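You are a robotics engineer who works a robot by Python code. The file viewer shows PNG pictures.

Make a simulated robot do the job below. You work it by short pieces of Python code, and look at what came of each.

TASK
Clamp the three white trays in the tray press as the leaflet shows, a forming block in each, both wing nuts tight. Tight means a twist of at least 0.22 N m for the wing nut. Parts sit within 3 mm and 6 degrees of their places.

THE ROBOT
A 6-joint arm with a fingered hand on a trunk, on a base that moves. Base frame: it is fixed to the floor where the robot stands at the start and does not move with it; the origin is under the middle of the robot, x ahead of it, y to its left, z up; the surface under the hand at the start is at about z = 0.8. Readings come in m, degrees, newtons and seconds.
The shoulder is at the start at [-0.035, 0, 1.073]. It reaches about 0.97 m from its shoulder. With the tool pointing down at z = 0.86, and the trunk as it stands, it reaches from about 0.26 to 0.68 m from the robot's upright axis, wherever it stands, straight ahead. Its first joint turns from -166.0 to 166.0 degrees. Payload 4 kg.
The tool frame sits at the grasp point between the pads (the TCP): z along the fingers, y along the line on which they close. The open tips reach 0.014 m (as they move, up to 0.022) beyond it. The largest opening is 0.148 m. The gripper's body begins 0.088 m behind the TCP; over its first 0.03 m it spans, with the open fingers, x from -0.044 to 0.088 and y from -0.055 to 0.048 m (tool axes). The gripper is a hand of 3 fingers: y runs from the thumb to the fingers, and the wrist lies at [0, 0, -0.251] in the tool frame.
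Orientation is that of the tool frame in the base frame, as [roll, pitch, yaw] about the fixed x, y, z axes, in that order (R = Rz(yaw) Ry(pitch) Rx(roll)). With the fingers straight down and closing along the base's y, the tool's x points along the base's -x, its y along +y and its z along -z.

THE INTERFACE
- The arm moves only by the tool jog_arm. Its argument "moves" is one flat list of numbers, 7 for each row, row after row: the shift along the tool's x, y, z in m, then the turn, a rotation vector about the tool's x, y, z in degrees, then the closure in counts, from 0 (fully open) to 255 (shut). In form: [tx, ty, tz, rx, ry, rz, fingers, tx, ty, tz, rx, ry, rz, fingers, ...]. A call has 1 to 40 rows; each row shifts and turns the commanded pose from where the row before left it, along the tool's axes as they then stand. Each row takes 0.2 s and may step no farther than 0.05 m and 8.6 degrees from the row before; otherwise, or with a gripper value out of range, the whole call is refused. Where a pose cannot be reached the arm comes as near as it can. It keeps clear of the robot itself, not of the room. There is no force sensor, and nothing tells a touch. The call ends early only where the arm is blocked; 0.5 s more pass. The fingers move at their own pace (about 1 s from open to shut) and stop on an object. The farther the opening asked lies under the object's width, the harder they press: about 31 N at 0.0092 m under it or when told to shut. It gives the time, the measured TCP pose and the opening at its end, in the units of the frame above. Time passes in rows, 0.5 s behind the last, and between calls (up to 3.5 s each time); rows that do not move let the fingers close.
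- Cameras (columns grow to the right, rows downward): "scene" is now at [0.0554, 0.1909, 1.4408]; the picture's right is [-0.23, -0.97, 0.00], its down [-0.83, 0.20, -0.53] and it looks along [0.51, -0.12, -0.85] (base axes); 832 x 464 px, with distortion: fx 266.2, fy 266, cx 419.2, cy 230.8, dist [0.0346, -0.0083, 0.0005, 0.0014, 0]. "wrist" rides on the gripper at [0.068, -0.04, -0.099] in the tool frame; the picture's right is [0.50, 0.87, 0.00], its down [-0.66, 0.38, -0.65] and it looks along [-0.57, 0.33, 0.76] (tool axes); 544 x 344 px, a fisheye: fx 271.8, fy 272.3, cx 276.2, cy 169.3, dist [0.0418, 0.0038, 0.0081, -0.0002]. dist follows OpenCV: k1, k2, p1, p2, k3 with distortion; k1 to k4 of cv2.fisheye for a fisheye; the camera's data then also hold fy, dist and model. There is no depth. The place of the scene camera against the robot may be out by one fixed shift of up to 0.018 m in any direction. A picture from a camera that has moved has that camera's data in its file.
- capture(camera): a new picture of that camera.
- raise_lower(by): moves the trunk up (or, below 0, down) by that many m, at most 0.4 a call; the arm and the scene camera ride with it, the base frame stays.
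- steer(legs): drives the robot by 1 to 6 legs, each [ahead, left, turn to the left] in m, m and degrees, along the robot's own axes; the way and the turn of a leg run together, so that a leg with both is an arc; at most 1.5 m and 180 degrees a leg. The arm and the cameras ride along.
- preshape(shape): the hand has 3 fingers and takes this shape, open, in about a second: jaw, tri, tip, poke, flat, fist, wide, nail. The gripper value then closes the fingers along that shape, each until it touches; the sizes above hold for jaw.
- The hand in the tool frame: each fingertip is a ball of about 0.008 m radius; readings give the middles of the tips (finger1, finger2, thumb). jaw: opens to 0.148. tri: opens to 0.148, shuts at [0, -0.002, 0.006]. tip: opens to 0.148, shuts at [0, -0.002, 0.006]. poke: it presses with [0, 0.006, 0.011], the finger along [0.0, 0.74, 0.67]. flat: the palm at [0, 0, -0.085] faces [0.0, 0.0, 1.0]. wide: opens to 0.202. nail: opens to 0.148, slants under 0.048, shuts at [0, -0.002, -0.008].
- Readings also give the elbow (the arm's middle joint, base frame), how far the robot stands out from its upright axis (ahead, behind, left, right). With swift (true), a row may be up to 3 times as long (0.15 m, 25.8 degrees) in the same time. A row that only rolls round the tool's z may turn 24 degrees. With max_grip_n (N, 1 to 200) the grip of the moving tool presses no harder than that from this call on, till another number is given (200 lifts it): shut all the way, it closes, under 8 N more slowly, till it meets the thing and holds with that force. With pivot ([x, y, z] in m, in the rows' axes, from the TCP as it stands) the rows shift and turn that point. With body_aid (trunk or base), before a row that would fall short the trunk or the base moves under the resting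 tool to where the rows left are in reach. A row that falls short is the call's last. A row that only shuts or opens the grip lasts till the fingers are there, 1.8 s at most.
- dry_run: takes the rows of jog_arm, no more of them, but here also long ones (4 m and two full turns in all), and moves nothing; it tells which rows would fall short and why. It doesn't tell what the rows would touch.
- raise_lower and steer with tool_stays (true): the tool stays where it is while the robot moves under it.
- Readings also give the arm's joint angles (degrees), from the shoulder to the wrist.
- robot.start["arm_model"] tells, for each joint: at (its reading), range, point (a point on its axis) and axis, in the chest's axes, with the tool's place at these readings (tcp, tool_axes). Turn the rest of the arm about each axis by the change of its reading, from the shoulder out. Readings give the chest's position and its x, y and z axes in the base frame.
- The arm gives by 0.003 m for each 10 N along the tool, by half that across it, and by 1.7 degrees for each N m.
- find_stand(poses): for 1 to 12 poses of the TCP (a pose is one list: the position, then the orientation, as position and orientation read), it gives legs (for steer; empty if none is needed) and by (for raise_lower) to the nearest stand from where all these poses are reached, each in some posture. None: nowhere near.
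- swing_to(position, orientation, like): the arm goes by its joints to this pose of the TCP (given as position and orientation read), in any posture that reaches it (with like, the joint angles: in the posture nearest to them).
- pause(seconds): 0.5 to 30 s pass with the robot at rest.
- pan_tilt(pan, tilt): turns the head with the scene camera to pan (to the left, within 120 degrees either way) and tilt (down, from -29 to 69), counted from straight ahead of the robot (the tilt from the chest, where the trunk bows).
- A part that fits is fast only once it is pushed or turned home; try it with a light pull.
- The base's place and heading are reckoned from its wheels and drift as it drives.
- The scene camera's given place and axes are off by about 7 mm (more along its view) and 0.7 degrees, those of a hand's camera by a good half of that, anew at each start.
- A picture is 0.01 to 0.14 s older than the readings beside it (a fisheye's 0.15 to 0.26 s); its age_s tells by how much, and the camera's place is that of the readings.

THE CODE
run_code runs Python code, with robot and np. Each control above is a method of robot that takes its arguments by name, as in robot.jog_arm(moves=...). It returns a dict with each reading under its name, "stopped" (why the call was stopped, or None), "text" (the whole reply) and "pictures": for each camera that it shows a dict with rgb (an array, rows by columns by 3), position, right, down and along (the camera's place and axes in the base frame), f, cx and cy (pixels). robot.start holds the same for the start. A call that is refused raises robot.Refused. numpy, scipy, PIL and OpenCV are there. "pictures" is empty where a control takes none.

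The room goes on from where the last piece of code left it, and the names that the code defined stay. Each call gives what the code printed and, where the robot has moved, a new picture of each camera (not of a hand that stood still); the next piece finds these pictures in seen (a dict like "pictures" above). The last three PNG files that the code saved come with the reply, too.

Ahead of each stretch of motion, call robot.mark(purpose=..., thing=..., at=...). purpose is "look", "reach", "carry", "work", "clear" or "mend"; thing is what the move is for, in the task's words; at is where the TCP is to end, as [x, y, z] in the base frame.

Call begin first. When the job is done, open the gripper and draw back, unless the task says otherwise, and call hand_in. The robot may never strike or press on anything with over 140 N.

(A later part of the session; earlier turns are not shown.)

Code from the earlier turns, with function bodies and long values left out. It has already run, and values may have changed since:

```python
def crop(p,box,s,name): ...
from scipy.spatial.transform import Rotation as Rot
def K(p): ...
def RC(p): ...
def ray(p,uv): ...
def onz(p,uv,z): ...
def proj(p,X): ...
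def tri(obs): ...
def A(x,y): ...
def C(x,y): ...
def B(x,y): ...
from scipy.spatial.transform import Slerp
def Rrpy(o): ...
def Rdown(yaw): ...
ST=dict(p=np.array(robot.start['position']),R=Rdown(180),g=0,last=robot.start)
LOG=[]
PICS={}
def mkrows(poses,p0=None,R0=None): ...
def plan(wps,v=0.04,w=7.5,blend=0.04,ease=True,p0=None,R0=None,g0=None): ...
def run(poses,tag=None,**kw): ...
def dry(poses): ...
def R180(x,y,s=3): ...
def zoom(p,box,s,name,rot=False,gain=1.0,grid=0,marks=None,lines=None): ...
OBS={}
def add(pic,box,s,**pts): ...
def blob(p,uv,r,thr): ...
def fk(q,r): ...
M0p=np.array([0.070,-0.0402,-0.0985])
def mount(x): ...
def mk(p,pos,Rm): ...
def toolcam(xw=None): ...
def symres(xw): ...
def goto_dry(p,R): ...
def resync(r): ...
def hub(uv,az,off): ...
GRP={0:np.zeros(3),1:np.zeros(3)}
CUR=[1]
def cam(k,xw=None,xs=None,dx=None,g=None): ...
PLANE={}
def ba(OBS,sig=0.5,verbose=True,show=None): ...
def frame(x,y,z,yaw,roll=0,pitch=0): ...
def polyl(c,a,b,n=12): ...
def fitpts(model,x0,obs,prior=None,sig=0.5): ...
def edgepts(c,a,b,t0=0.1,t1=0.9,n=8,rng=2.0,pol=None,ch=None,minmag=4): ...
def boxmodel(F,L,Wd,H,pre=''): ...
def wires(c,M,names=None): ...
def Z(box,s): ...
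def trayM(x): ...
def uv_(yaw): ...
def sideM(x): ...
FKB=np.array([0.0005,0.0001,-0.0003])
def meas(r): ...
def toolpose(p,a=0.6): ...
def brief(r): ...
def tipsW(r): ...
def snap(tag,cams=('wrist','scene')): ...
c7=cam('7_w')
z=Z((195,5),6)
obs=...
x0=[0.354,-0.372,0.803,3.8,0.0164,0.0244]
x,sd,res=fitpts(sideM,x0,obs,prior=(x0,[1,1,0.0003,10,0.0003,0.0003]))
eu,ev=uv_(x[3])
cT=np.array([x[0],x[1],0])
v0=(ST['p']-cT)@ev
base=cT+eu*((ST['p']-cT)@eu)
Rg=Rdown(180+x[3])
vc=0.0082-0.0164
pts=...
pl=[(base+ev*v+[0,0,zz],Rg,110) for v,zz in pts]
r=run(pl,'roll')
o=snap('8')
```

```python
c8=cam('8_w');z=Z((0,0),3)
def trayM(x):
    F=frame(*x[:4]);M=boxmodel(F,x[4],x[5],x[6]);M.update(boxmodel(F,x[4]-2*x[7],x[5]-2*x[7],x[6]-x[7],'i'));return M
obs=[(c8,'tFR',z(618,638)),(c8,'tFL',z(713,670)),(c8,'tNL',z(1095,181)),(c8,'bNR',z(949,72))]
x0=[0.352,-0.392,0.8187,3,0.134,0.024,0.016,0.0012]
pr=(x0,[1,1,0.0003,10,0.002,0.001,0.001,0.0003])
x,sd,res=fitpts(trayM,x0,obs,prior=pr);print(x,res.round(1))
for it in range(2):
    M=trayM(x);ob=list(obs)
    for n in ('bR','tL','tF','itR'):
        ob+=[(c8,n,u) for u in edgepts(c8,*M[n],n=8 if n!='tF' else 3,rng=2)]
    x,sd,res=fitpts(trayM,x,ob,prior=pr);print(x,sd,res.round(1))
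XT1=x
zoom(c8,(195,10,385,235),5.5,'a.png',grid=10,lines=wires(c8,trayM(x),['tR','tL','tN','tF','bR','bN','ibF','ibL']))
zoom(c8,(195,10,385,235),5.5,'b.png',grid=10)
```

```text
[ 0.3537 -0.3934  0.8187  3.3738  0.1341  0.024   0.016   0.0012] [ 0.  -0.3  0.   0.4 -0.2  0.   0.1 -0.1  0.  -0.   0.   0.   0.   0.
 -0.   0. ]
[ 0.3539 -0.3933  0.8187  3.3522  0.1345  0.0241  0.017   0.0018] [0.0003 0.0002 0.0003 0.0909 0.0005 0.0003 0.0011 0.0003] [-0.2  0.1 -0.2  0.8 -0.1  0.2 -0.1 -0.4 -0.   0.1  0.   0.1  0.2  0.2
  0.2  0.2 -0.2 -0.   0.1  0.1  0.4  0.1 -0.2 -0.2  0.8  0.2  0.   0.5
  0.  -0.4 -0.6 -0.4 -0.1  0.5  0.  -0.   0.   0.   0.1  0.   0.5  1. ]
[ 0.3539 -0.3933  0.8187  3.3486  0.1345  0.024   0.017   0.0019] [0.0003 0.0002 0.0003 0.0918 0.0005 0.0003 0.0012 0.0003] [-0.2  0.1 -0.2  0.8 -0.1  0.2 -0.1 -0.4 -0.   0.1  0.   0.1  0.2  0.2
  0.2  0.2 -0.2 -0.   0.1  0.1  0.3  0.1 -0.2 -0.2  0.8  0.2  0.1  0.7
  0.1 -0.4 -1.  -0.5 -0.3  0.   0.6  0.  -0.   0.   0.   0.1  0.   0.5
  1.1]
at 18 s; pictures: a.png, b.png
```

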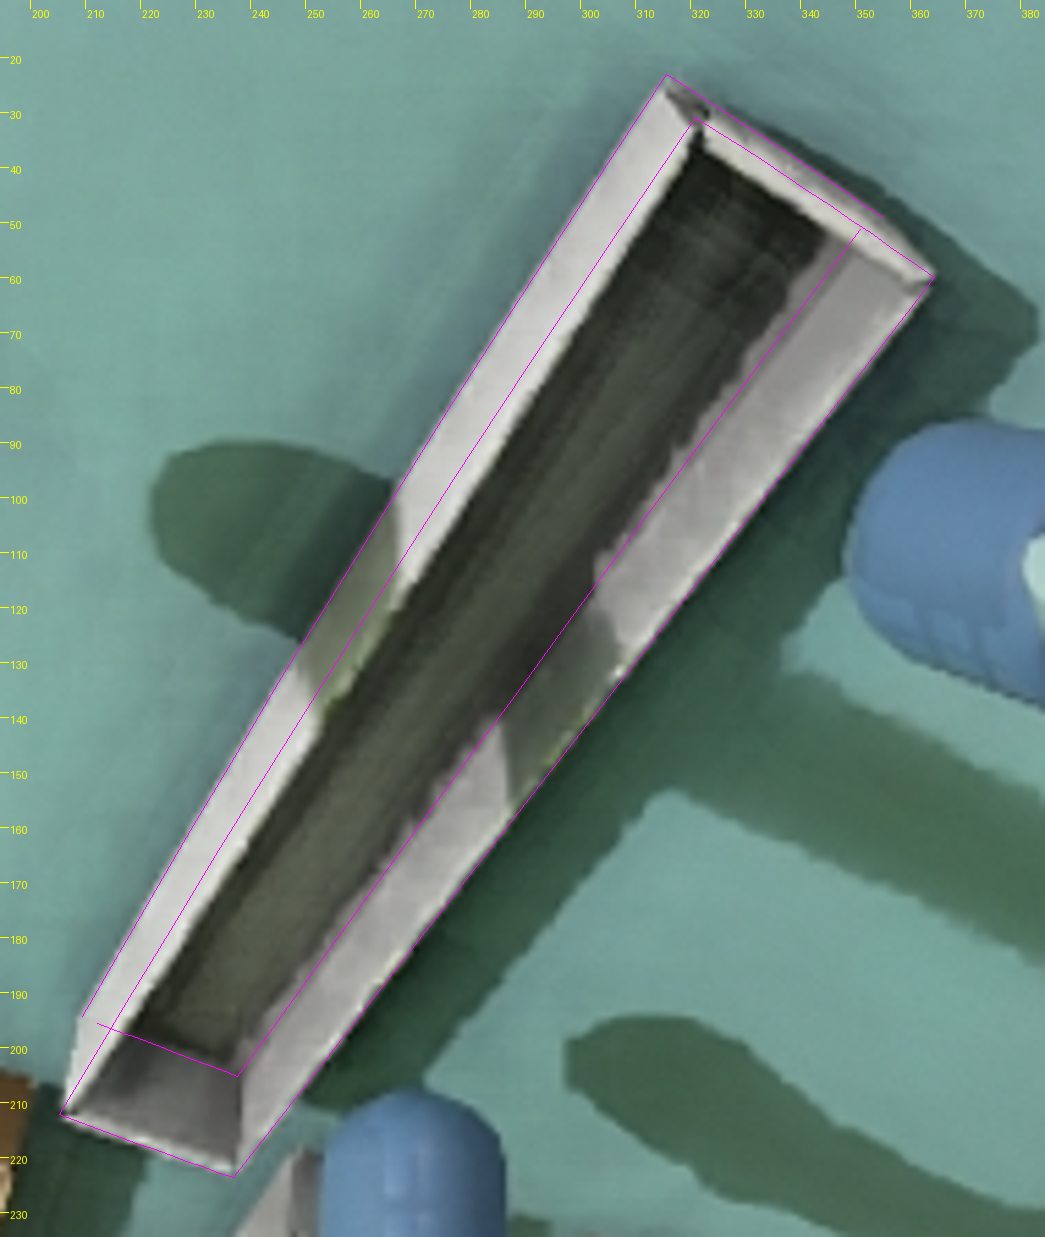

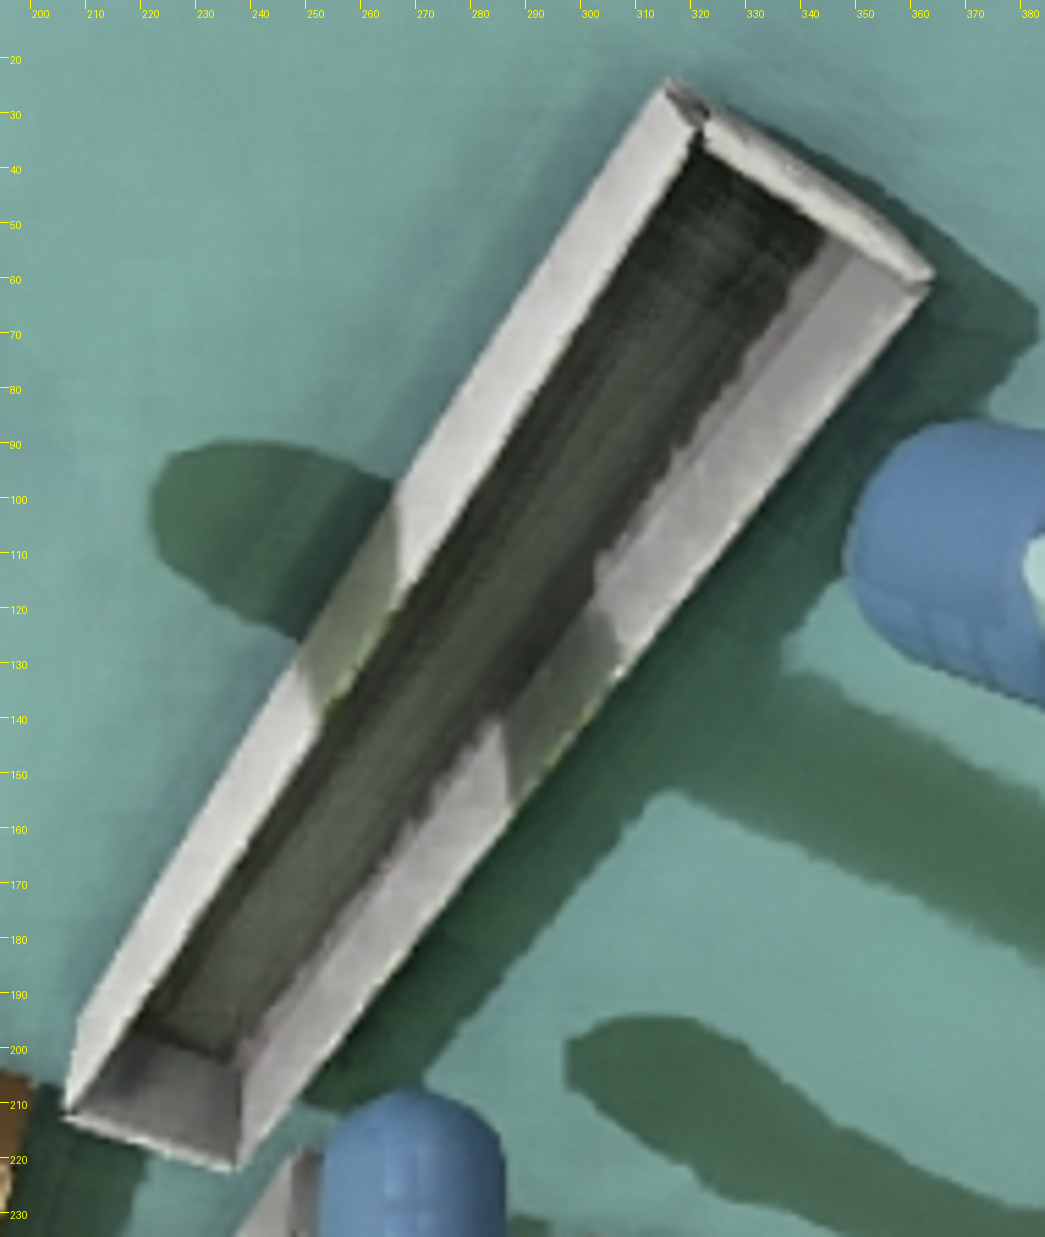

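```python
eu,ev=uv_(3.35);cT=np.array([0.3539,-0.3933,0]);print((ST['p']-cT)@eu,(ST['p']-cT)@ev)
G=cT-eu*0.007+ev*0.008;Rg=Rdown(183.35)
robot.mark(purpose='reach',thing='white tray',at=[float(G[0]),float(G[1]),0.82])
pl=[(G-ev*0.006+[0,0,0.836],Rg,110),(G-ev*0.001+[0,0,0.831],Rg,110),(G+[0,0,0.824],Rg,110),(G+[0,0,0.820],Rg,110),(G+[0,0,0.820],Rg,110),(G+[0,0,0.820],Rg,255)]
r=run(pl,'gripT1',max_grip_n=7);print(tipsW(r));o=snap('9')
zoom(o['wrist'],(120,0,440,300),4,'a.png',gain=1.0,grid=10,marks=proj(toolcam(),r['fingertips']))
```

```text
-0.007328566902453838 -0.003333702608860417
t 21.9 stop None pos [ 0.3467 -0.3858  0.8203] ori [ 179.8    0.2 -176.8] open 0.0312 q [52.0, 33.7, 0.0, 106.3, 13.9, 34.8, -156.3]
   err mm [ 0.3 -0.   0.3] deg [ 0.2 -0.2 -0.1] tips [[0.0198, 0.012, 0.0072], [-0.0162, 0.0107, 0.0066], [0.0007, -0.0277, 0.0055]] chest [0.0096, -0.0004, 1.0777]
[[ 0.3263 -0.3749  0.8131]
 [ 0.3623 -0.3742  0.8138]
 [ 0.3476 -0.4134  0.8147]]
at 22 s; pictures: scene, wrist, a.png
```

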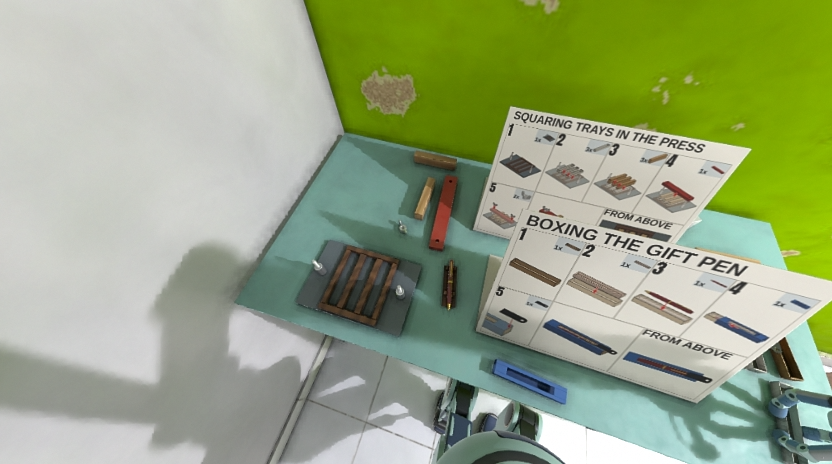

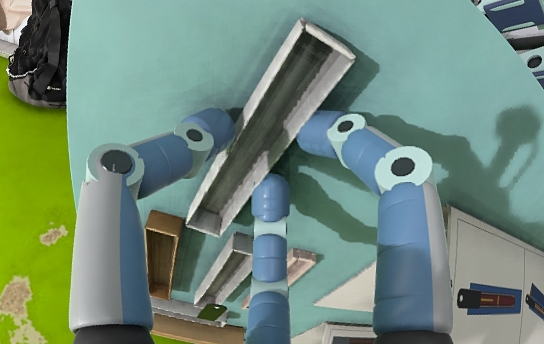

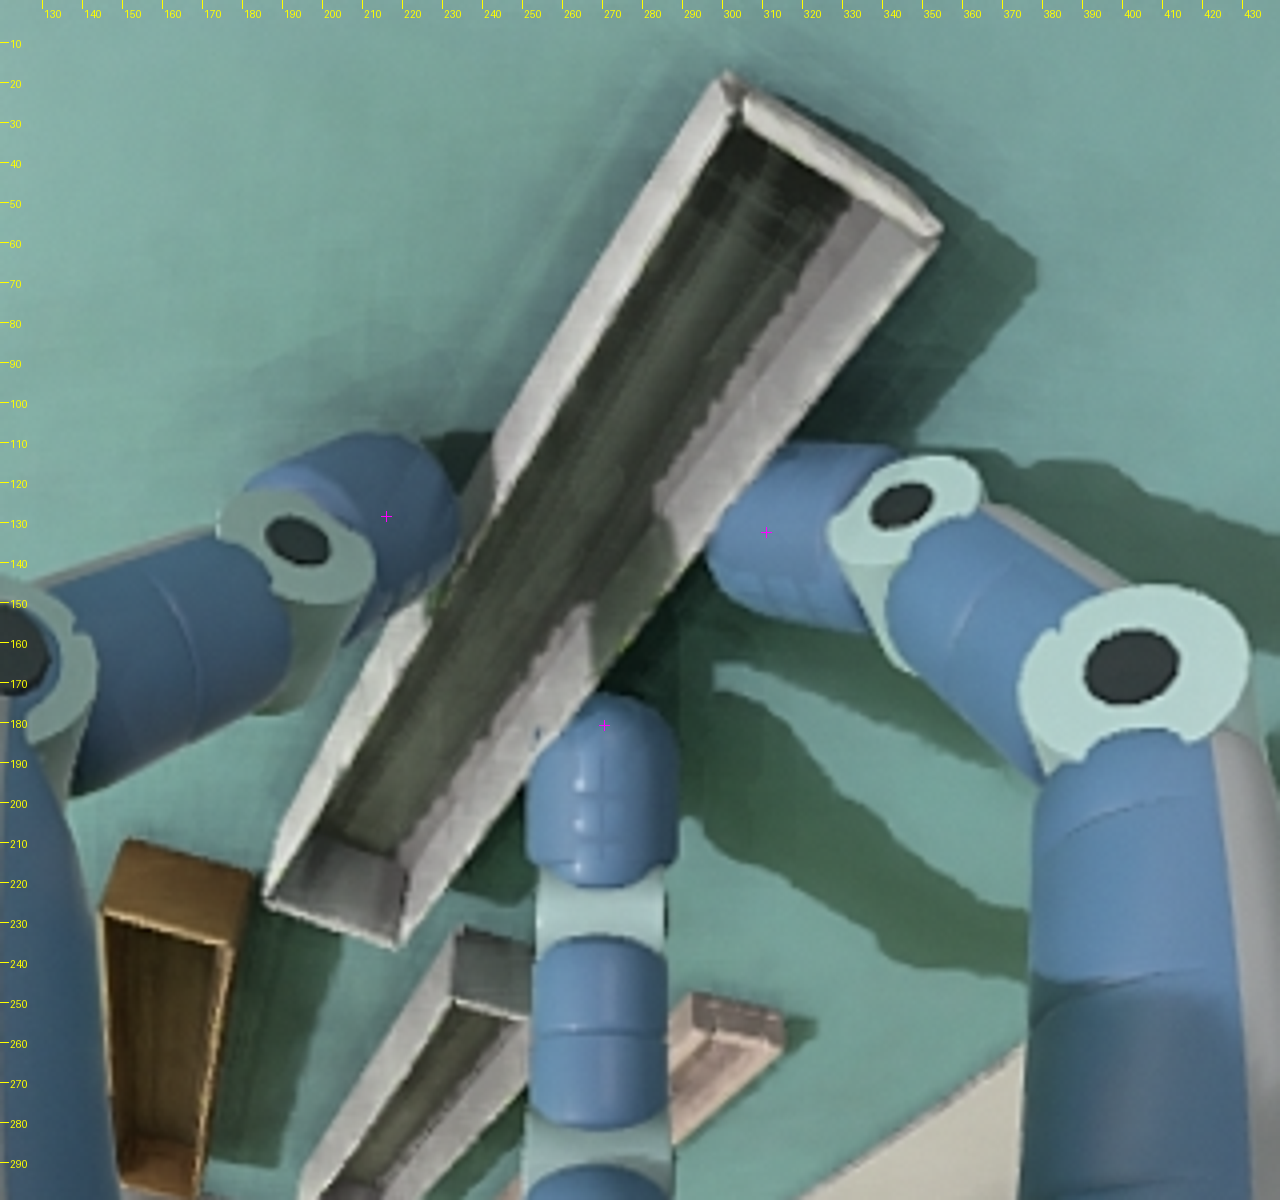

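```python
robot.mark(purpose='carry',thing='white tray',at=[0.237,0.499,0.83])
p0=ST['p'].copy()
pl=plan([((p0[0],p0[1],0.89),None,None),((0.36,-0.35,1.10),None,None),((0.38,-0.12,1.125),Rdown(185),None),((0.36,0.21,1.12),Rdown(187),None),((0.245,0.43,0.99),Rdown(188),None)],v=0.045,blend=0.08)
pl=[(p0+[0,0,0.006],ST['R'],255)]+pl
dry(pl)
r=run(pl,'carryT1');o=snap('10')
zoom(o['wrist'],(0,0,544,344),3,'a.png',gain=1.2,grid=20)
```

```text
28 would fall short: row 26, 27, 28 (row 26: the arm would meet the robot's body; short by 0.029 m and 0.0 degrees; the last pose is in reach with the trunk moved by 0.05 m; with body_aid the robot looks for a place from which the rows are in reach)
fingertips at the last pose, as now bent (base frame): [[0.224, 0.439, 0.983], [0.26, 0.442, 0.984], [0.25, 0.402, 0.984]]
Traceback (most recent call last):
  File "code33", line 7, in <module>
    r=run(pl,'carryT1');o=snap('10')
  File "code5", line 44, in run
    r=robot.jog_arm(moves=[x for row in rows[i:i+40] for x in row],**kw)
Refused: row 5 steps farther than a row can; nothing moved
at 22 s; pictures: scene, wrist
```

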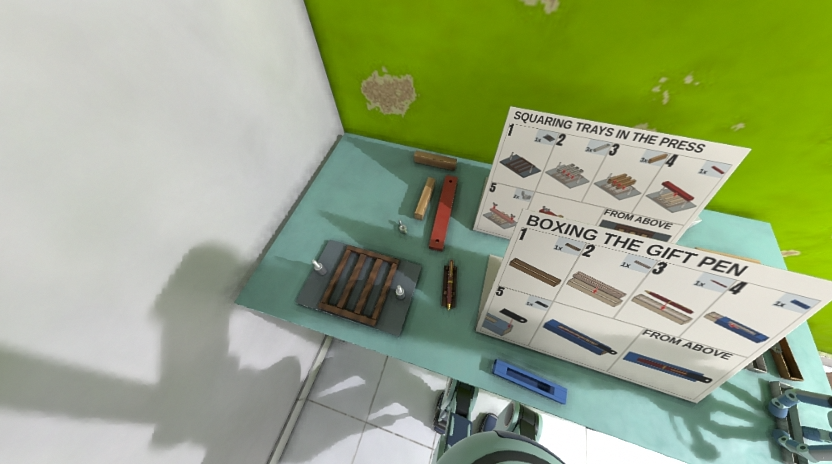

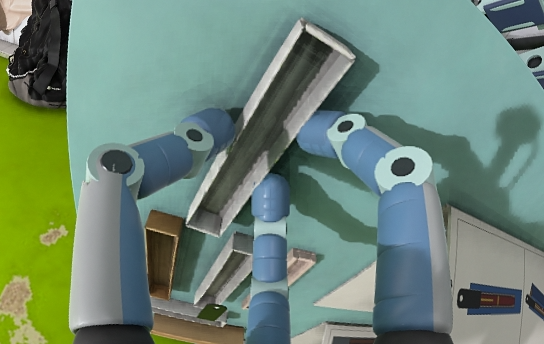

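```python
def plan(wps,v=0.045,w=7.5,blend=0.04,ease=(True,True),p0=None,R0=None,g0=None):
    """wps: (pos,Rot|None,g|None[,speed]); g is switched in one step at the start of its segment"""
    Ps=[ST['p'].copy() if p0 is None else np.array(p0,float)];Rs=[ST['R'] if R0 is None else R0];Gs=[ST['g'] if g0 is None else g0];Vs=[]
    for wp in wps:
        q,Q,g=wp[:3];Ps.append(np.array(q,float));Rs.append(Rs[-1] if Q is None else Q);Gs.append(Gs[-1] if g is None else g);Vs.append(wp[3] if len(wp)>3 else v)
    Ps=np.array(Ps);n=len(Ps)-1;T=np.arange(n+1.);sl=Slerp(T,Rot.concatenate(Rs))
    def pos(t):
        for i in range(1,n):
            la=np.linalg.norm(Ps[i]-Ps[i-1]);lb=np.linalg.norm(Ps[i+1]-Ps[i])
            if la<1e-6 or lb<1e-6: continue
            fa=min(blend/la,0.45);fb=min(blend/lb,0.45);a=Ps[i]+(Ps[i-1]-Ps[i])*fa;b=Ps[i]+(Ps[i+1]-Ps[i])*fb
            if i-fa<t<i+fb:
                u=0.5+0.5*((t-i)/fa if t<i else (t-i)/fb);return (1-u)**2*a+2*u*(1-u)*Ps[i]+u*u*b
        return np.array([np.interp(t,T,Ps[:,k]) for k in range(3)])
    tt=np.linspace(0,n,n*60+1);PP=np.array([pos(t) for t in tt]);RR=sl(tt)
    seg=np.minimum(tt[:-1].astype(int),n-1)
    c=np.maximum(np.linalg.norm(np.diff(PP,axis=0),axis=1)/np.array(Vs)[seg],np.degrees((RR[:-1].inv()*RR[1:]).magnitude())/w)+1e-7
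    cum=np.r_[0,np.cumsum(c)];tot=cum[-1]
    e0,e1=ease if tot>1.2 else (False,False)
    N=max(1,int(np.ceil(tot+0.55*e0+0.55*e1)));wt=np.ones(N)
    if e0: wt[0]=0.45
    if e1: wt[-1]=0.45
    ts=np.minimum(np.interp(np.cumsum(wt)/wt.sum()*tot,cum,tt),n)
    return [(pos(t),sl(t),Gs[min(int(t-1e-9)+1,n)]) for t in ts]
def drytext(poses):
    rows=mkrows(poses);return robot.dry_run(moves=[x for row in rows[:40] for x in row])['text']
def safe(poses,tag=None,**kw):
    t=drytext(poses)
    if not t.startswith('every row'): print('NOT RUN:',t);return None
    return run(poses,tag,**kw)
def reach(p,yaw):
    pl=[(np.array([0.38,-0.2,1.12]),Rdown(185),255),(np.array([0.42,0.2,1.12]),Rdown(185),255),(np.array(p),Rdown(yaw),255)]
    t=drytext(pl);return 'ok' if t.startswith('every') else t.split('\n')[0][17:150]
for p in ([0.237,0.5,0.83],[0.237,0.5,0.9],[0.237,0.5,0.96],[0.25,0.41,0.83],[0.25,0.41,0.9],[0.237,0.55,0.87],[0.237,0.55,0.92],[0.264,0.35,0.87],[0.264,0.35,0.92],[0.3,0.43,0.99],[0.33,0.43,1.0]):
    print(p,reach(p,188))
print(robot.find_stand(poses=[[0.237,0.55,0.92,180,0,188],[0.237,0.5,0.96,180,0,188],[0.264,0.35,0.92,180,0,188],[0.66,-0.31,0.83,180,0,100]])['text'])
```

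```text
[0.237, 0.5, 0.83] ok
[0.237, 0.5, 0.9]  row 3 (row 3: the arm would meet the robot's body; short by 0.17 m and 1.0 degrees; another posture of the arm reaches the last pose
[0.237, 0.5, 0.96]  row 3 (row 3: the arm would meet the robot's body; short by 0.167 m and 1.0 degrees; another posture of the arm reaches the last pos
[0.25, 0.41, 0.83] ok
[0.25, 0.41, 0.9]  row 3 (row 3: the arm would meet the robot's body; short by 0.092 m and 0.0 degrees; another posture of the arm reaches the last pos
[0.237, 0.55, 0.87] ok
[0.237, 0.55, 0.92]  row 3 (row 3: the arm would meet the robot's body; short by 0.206 m and 1.0 degrees; another posture of the arm reaches the last pos
[0.264, 0.35, 0.87] ok
[0.264, 0.35, 0.92]  row 3 (row 3: the arm would meet the robot's body; short by 0.029 m and 0.0 degrees; the last pose is in reach with the trunk moved 
[0.3, 0.43, 0.99]  row 3 (row 3: the arm would meet the robot's body; short by 0.054 m and 0.0 degrees; another posture of the arm reaches the last pos
[0.33, 0.43, 1.0] ok
legs: [[0.075, 0.0, 0.0], [0.0, 0.0, 30.0]]
by: -0.1
at 22 s; pictures: scene, wrist
```

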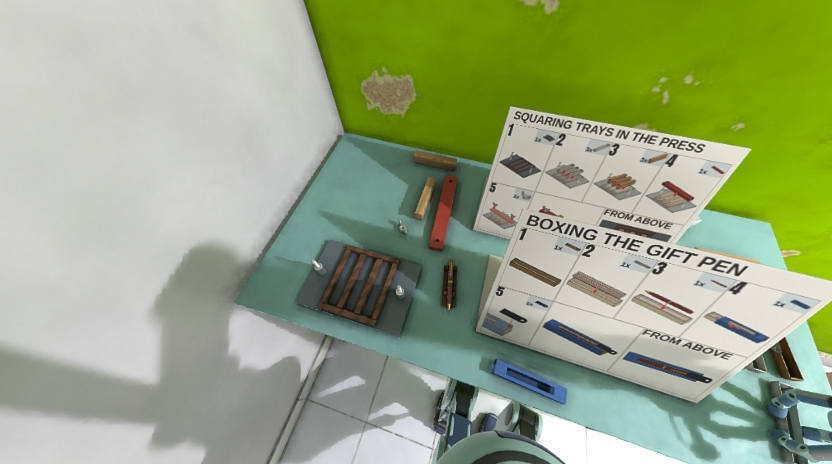

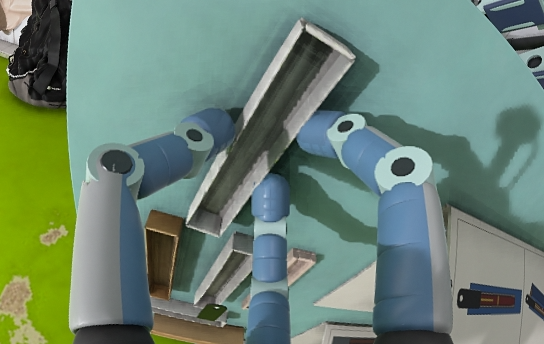

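```python
robot.mark(purpose='carry',thing='white tray',at=[0.237,0.499,0.83])
p0=ST['p'].copy()
pl=plan([((p0[0],p0[1],0.88),None,None,0.03),((0.355,-0.35,1.125),Rdown(172),None)],v=0.047,blend=0.04)
pl=[(p0+[0,0,0.004],ST['R'],255)]+pl
r=safe(pl,'liftT1')
o=snap('10',cams=('wrist',))
ok=r is not None and r['opening']>0.025
if ok:
    r=robot.steer(legs=[[0,0,25]]);print(r['text']);ST['last']=r;m=meas(r);ST['p']=m[0];ST['R']=Rdown(m[1].as_euler('xyz',degrees=True)[2])
    GRP[2]=np.zeros(3);CUR[0]=2
    o=snap('11')
```

```text
t 24.4 stop None pos [ 0.3548 -0.3514  1.125 ] ori [-180.    -0.   171.9] open 0.0272 q [53.5, 7.8, 0.0, 90.7, 8.0, 75.8, -137.0]
   err mm [-0.2 -1.4  0. ] deg [-0.   0.  -0.1] tips [[0.0106, 0.0099, 0.0043], [-0.0108, 0.0099, 0.0036], [-0.0008, -0.0252, 0.0056]] chest [0.0095, -0.0005, 1.0777]
clock: 26.2
position: [0.4767, -0.2009, 1.1252]
orientation: [-179.8, 0.0, -163.3]
opening: 0.0276
shape: jaw
fingertips: [[0.0112, 0.0102, 0.0033], [-0.0105, 0.0105, 0.0044], [-0.0008, -0.0252, 0.0056]]
joint angles: [53.5, 7.8, 0.0, 90.7, 8.0, 75.7, -137.0]
elbow: [0.173, -0.0306, 1.4238]
trunk travel left (down, up): [-0.225, 0.092]
robot x, y, heading: [0.0758, 0.0019, 24.7]
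stands out: [0.338, 0.302, 0.374, 0.418]
chest position: [0.0156, -0.0264, 1.0781]
chest axes: [[0.8948, 0.4134, -0.1686], [-0.4194, 0.9078, -0.0001], [0.153, 0.0708, 0.9857]]
head pan, tilt: [24.9, 59.9]
at 26 s; pictures: scene, wrist
```

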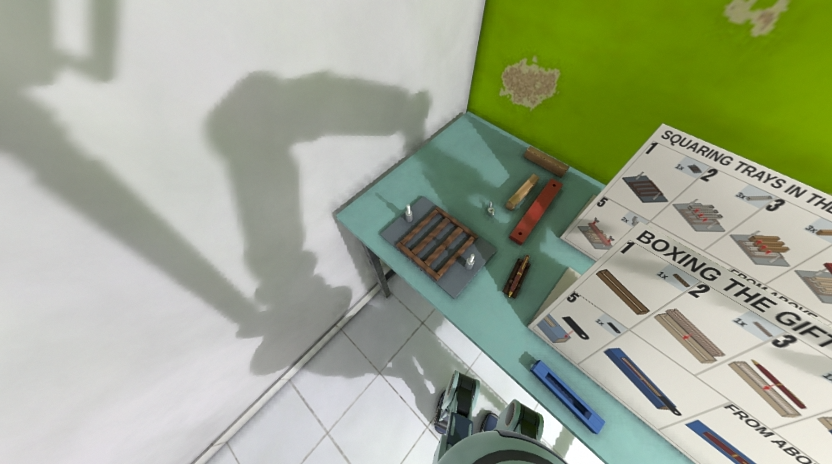

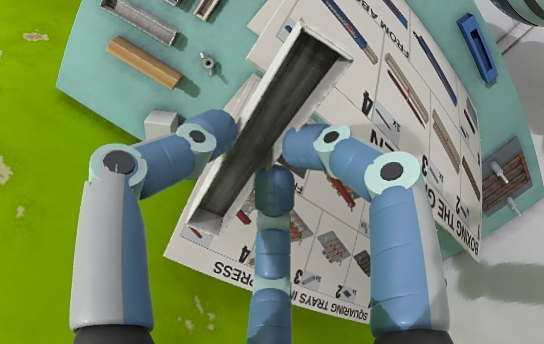

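```python
def tcam(p):
    q=toolcam();q=dict(q);q['rgb']=p['rgb'];return q
# tool frame flipped so that z is up and x is ahead: (x,y,z)->(-x,y,-z)
FL=np.diag([-1.,1,-1])
def hcam(p):
    q=tcam(p);return mk(q,FL@q['position'],FL@RC(q))
def trayH(x,L=0.1345,Wd=0.024,H=0.017,t=0.0016):
    F=frame(*x[:6]);M=boxmodel(F,L,Wd,H);M.update(boxmodel(F,L-2*t,Wd-2*t,H-t,'i'));return M
h9=hcam(PICS['9_w']);z=Z((120,0),4)
obs=[(h9,'tFR',z(261,903)),(h9,'tFL',z(400,949)),(h9,'tNL',z(944,232)),(h9,'bNR',z(724,68))]
x0=[0.007,-0.008,-0.0016,0,0,0]
x,sd,res=fitpts(trayH,x0,obs,prior=(x0,[1,1,1,10,0.3,0.3]));print(x,sd,res.round(1));XH9=x
h=hcam(PICS['11_w'])
zoom(h,(150,0,400,260),4.5,'a.png',gain=1.2,grid=10,lines=wires(h,trayH(x),['tR','tL','tN','tF','bR','bN']),marks=proj(h,PICS['11_w']['tips']@FL))
zoom(h,(150,0,400,260),4.5,'b.png',gain=1.2,grid=10)
```

```text
[ 0.0071 -0.0071 -0.0026 -0.2787 -0.0221 -0.1399] [0.0002 0.0002 0.0005 0.1609 0.2947 0.2897] [ 0.3 -0.4 -0.1  0.3  0.1  0.2 -0.2 -0.2  0.   0.  -0.  -0.  -0.  -0.2]
at 26 s; pictures: a.png, b.png
```

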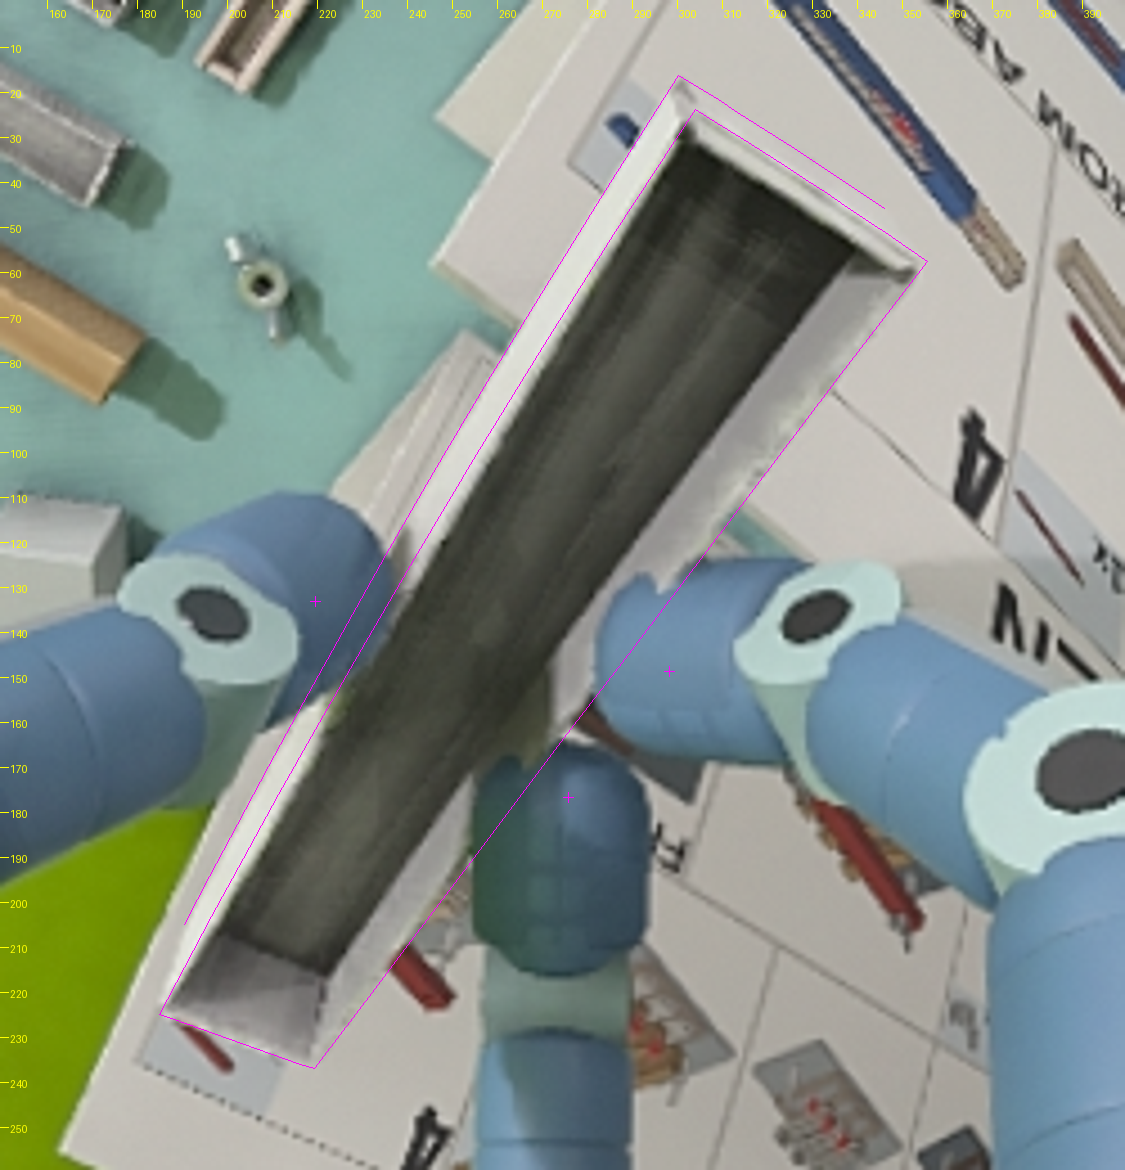

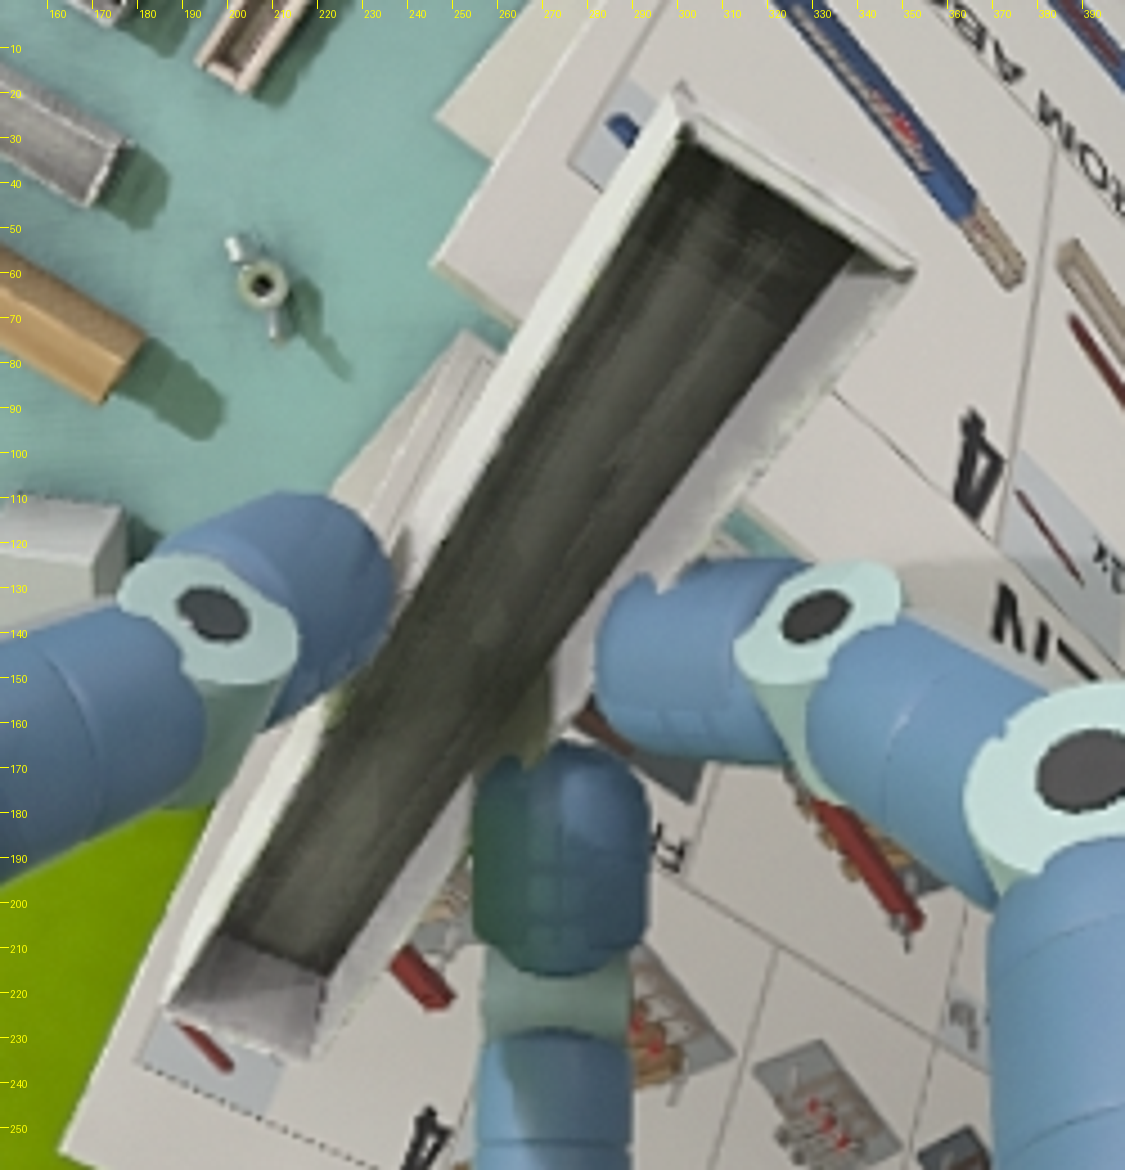

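```python
robot.mark(purpose='carry',thing='white tray',at=[0.237,0.499,0.83])
pl=plan([((0.40,0.20,1.12),Rdown(191),None),((0.235,0.44,0.985),Rdown(188),None)],v=0.047,blend=0.12)
r=safe(pl,'carryT1b');o=snap('12')
zoom(o['wrist'],(0,0,544,344),3,'a.png',gain=1.3,grid=20)
```

```text
t 30.1 stop None pos [0.2336 0.4394 0.9842] ori [-180.     0.  -171.9] open 0.0273 q [-45.1, 16.8, 0.0, 100.8, -8.3, 55.8, -23.9]
   err mm [-1.4 -0.6 -0.8] deg [ 0.  -0.   0.1] tips [[0.0108, 0.0089, 0.0044], [-0.0106, 0.0079, 0.0041], [-0.0007, -0.0261, 0.0057]] chest [0.0157, -0.0266, 1.0781]
at 30 s; pictures: scene, wrist, a.png
```

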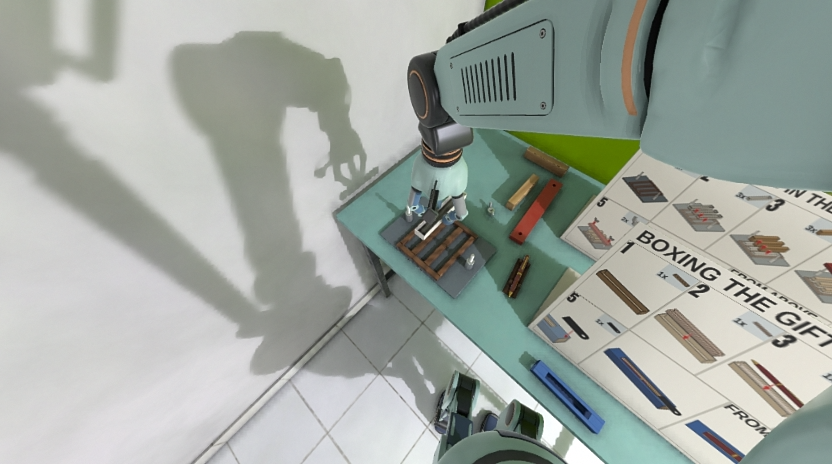

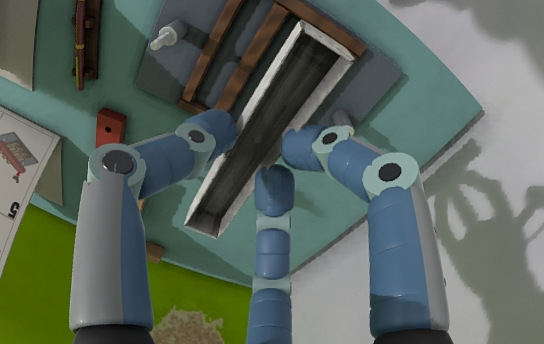

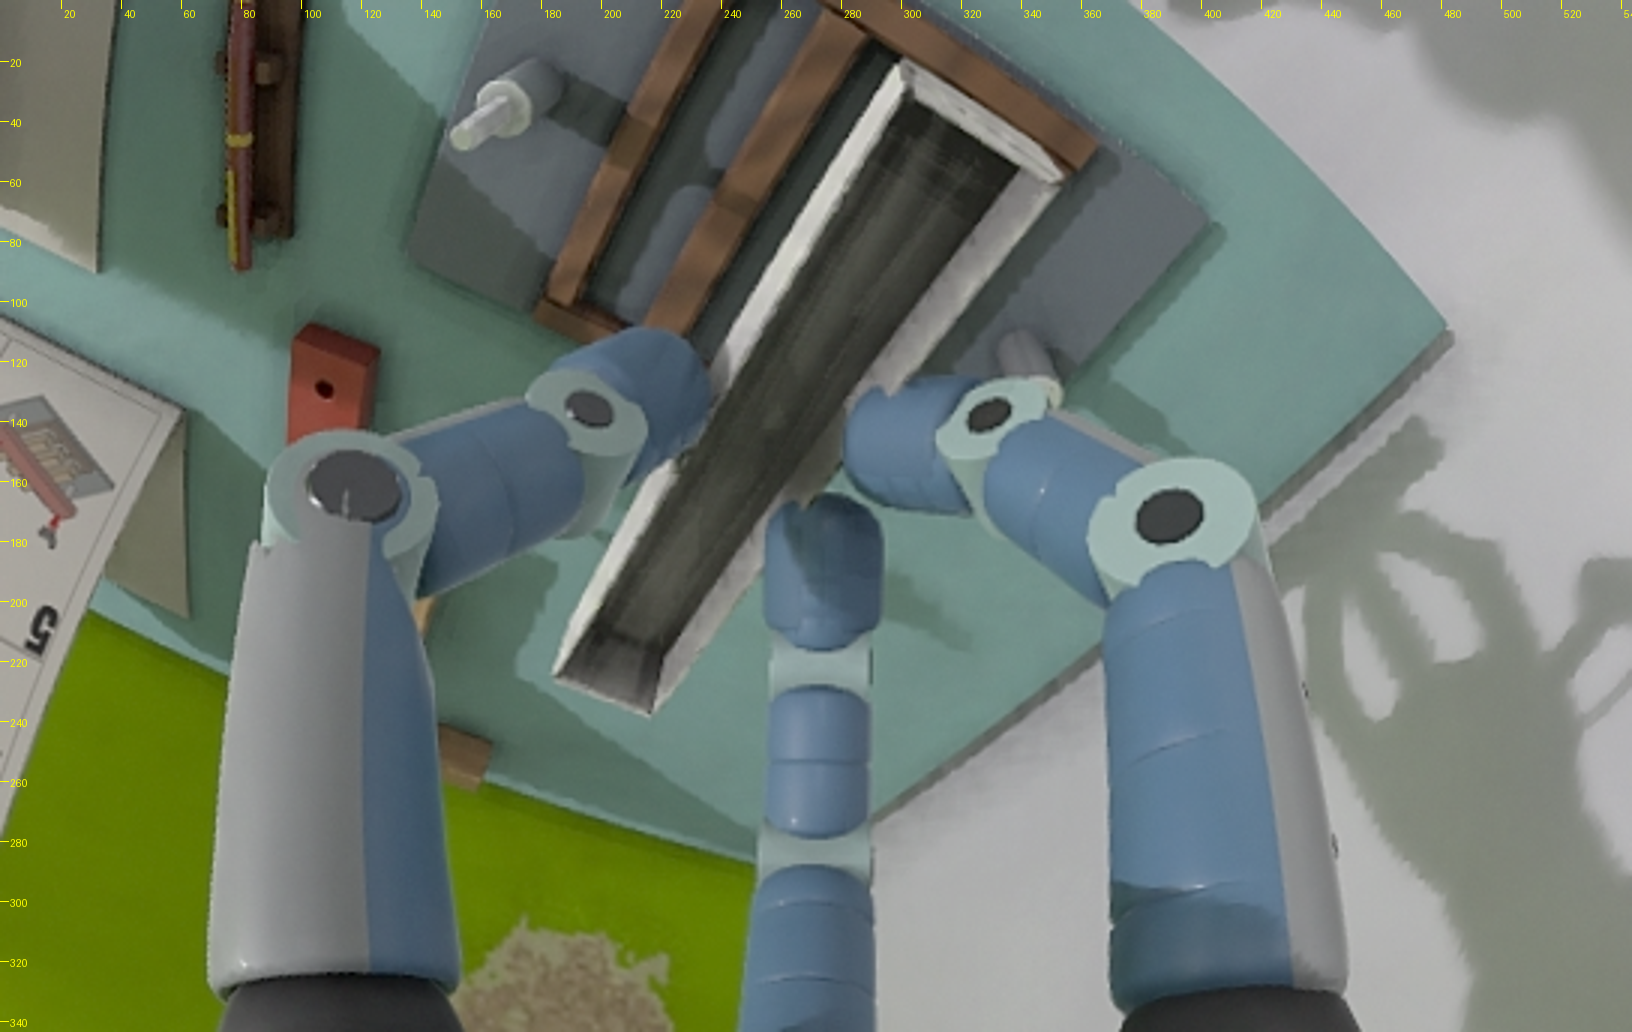

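```python
w=PICS['12_w']
zoom(w,(125,0,305,130),8,'a.png',gain=1.5,grid=10)
zoom(w,(265,0,425,145),8,'b.png',gain=1.5,grid=10)
zoom(PICS['11_s'],(370,140,580,310),6.5,'c.png',gain=1.3,grid=10)
```

```text
at 30 s; pictures: a.png, b.png, c.png
```

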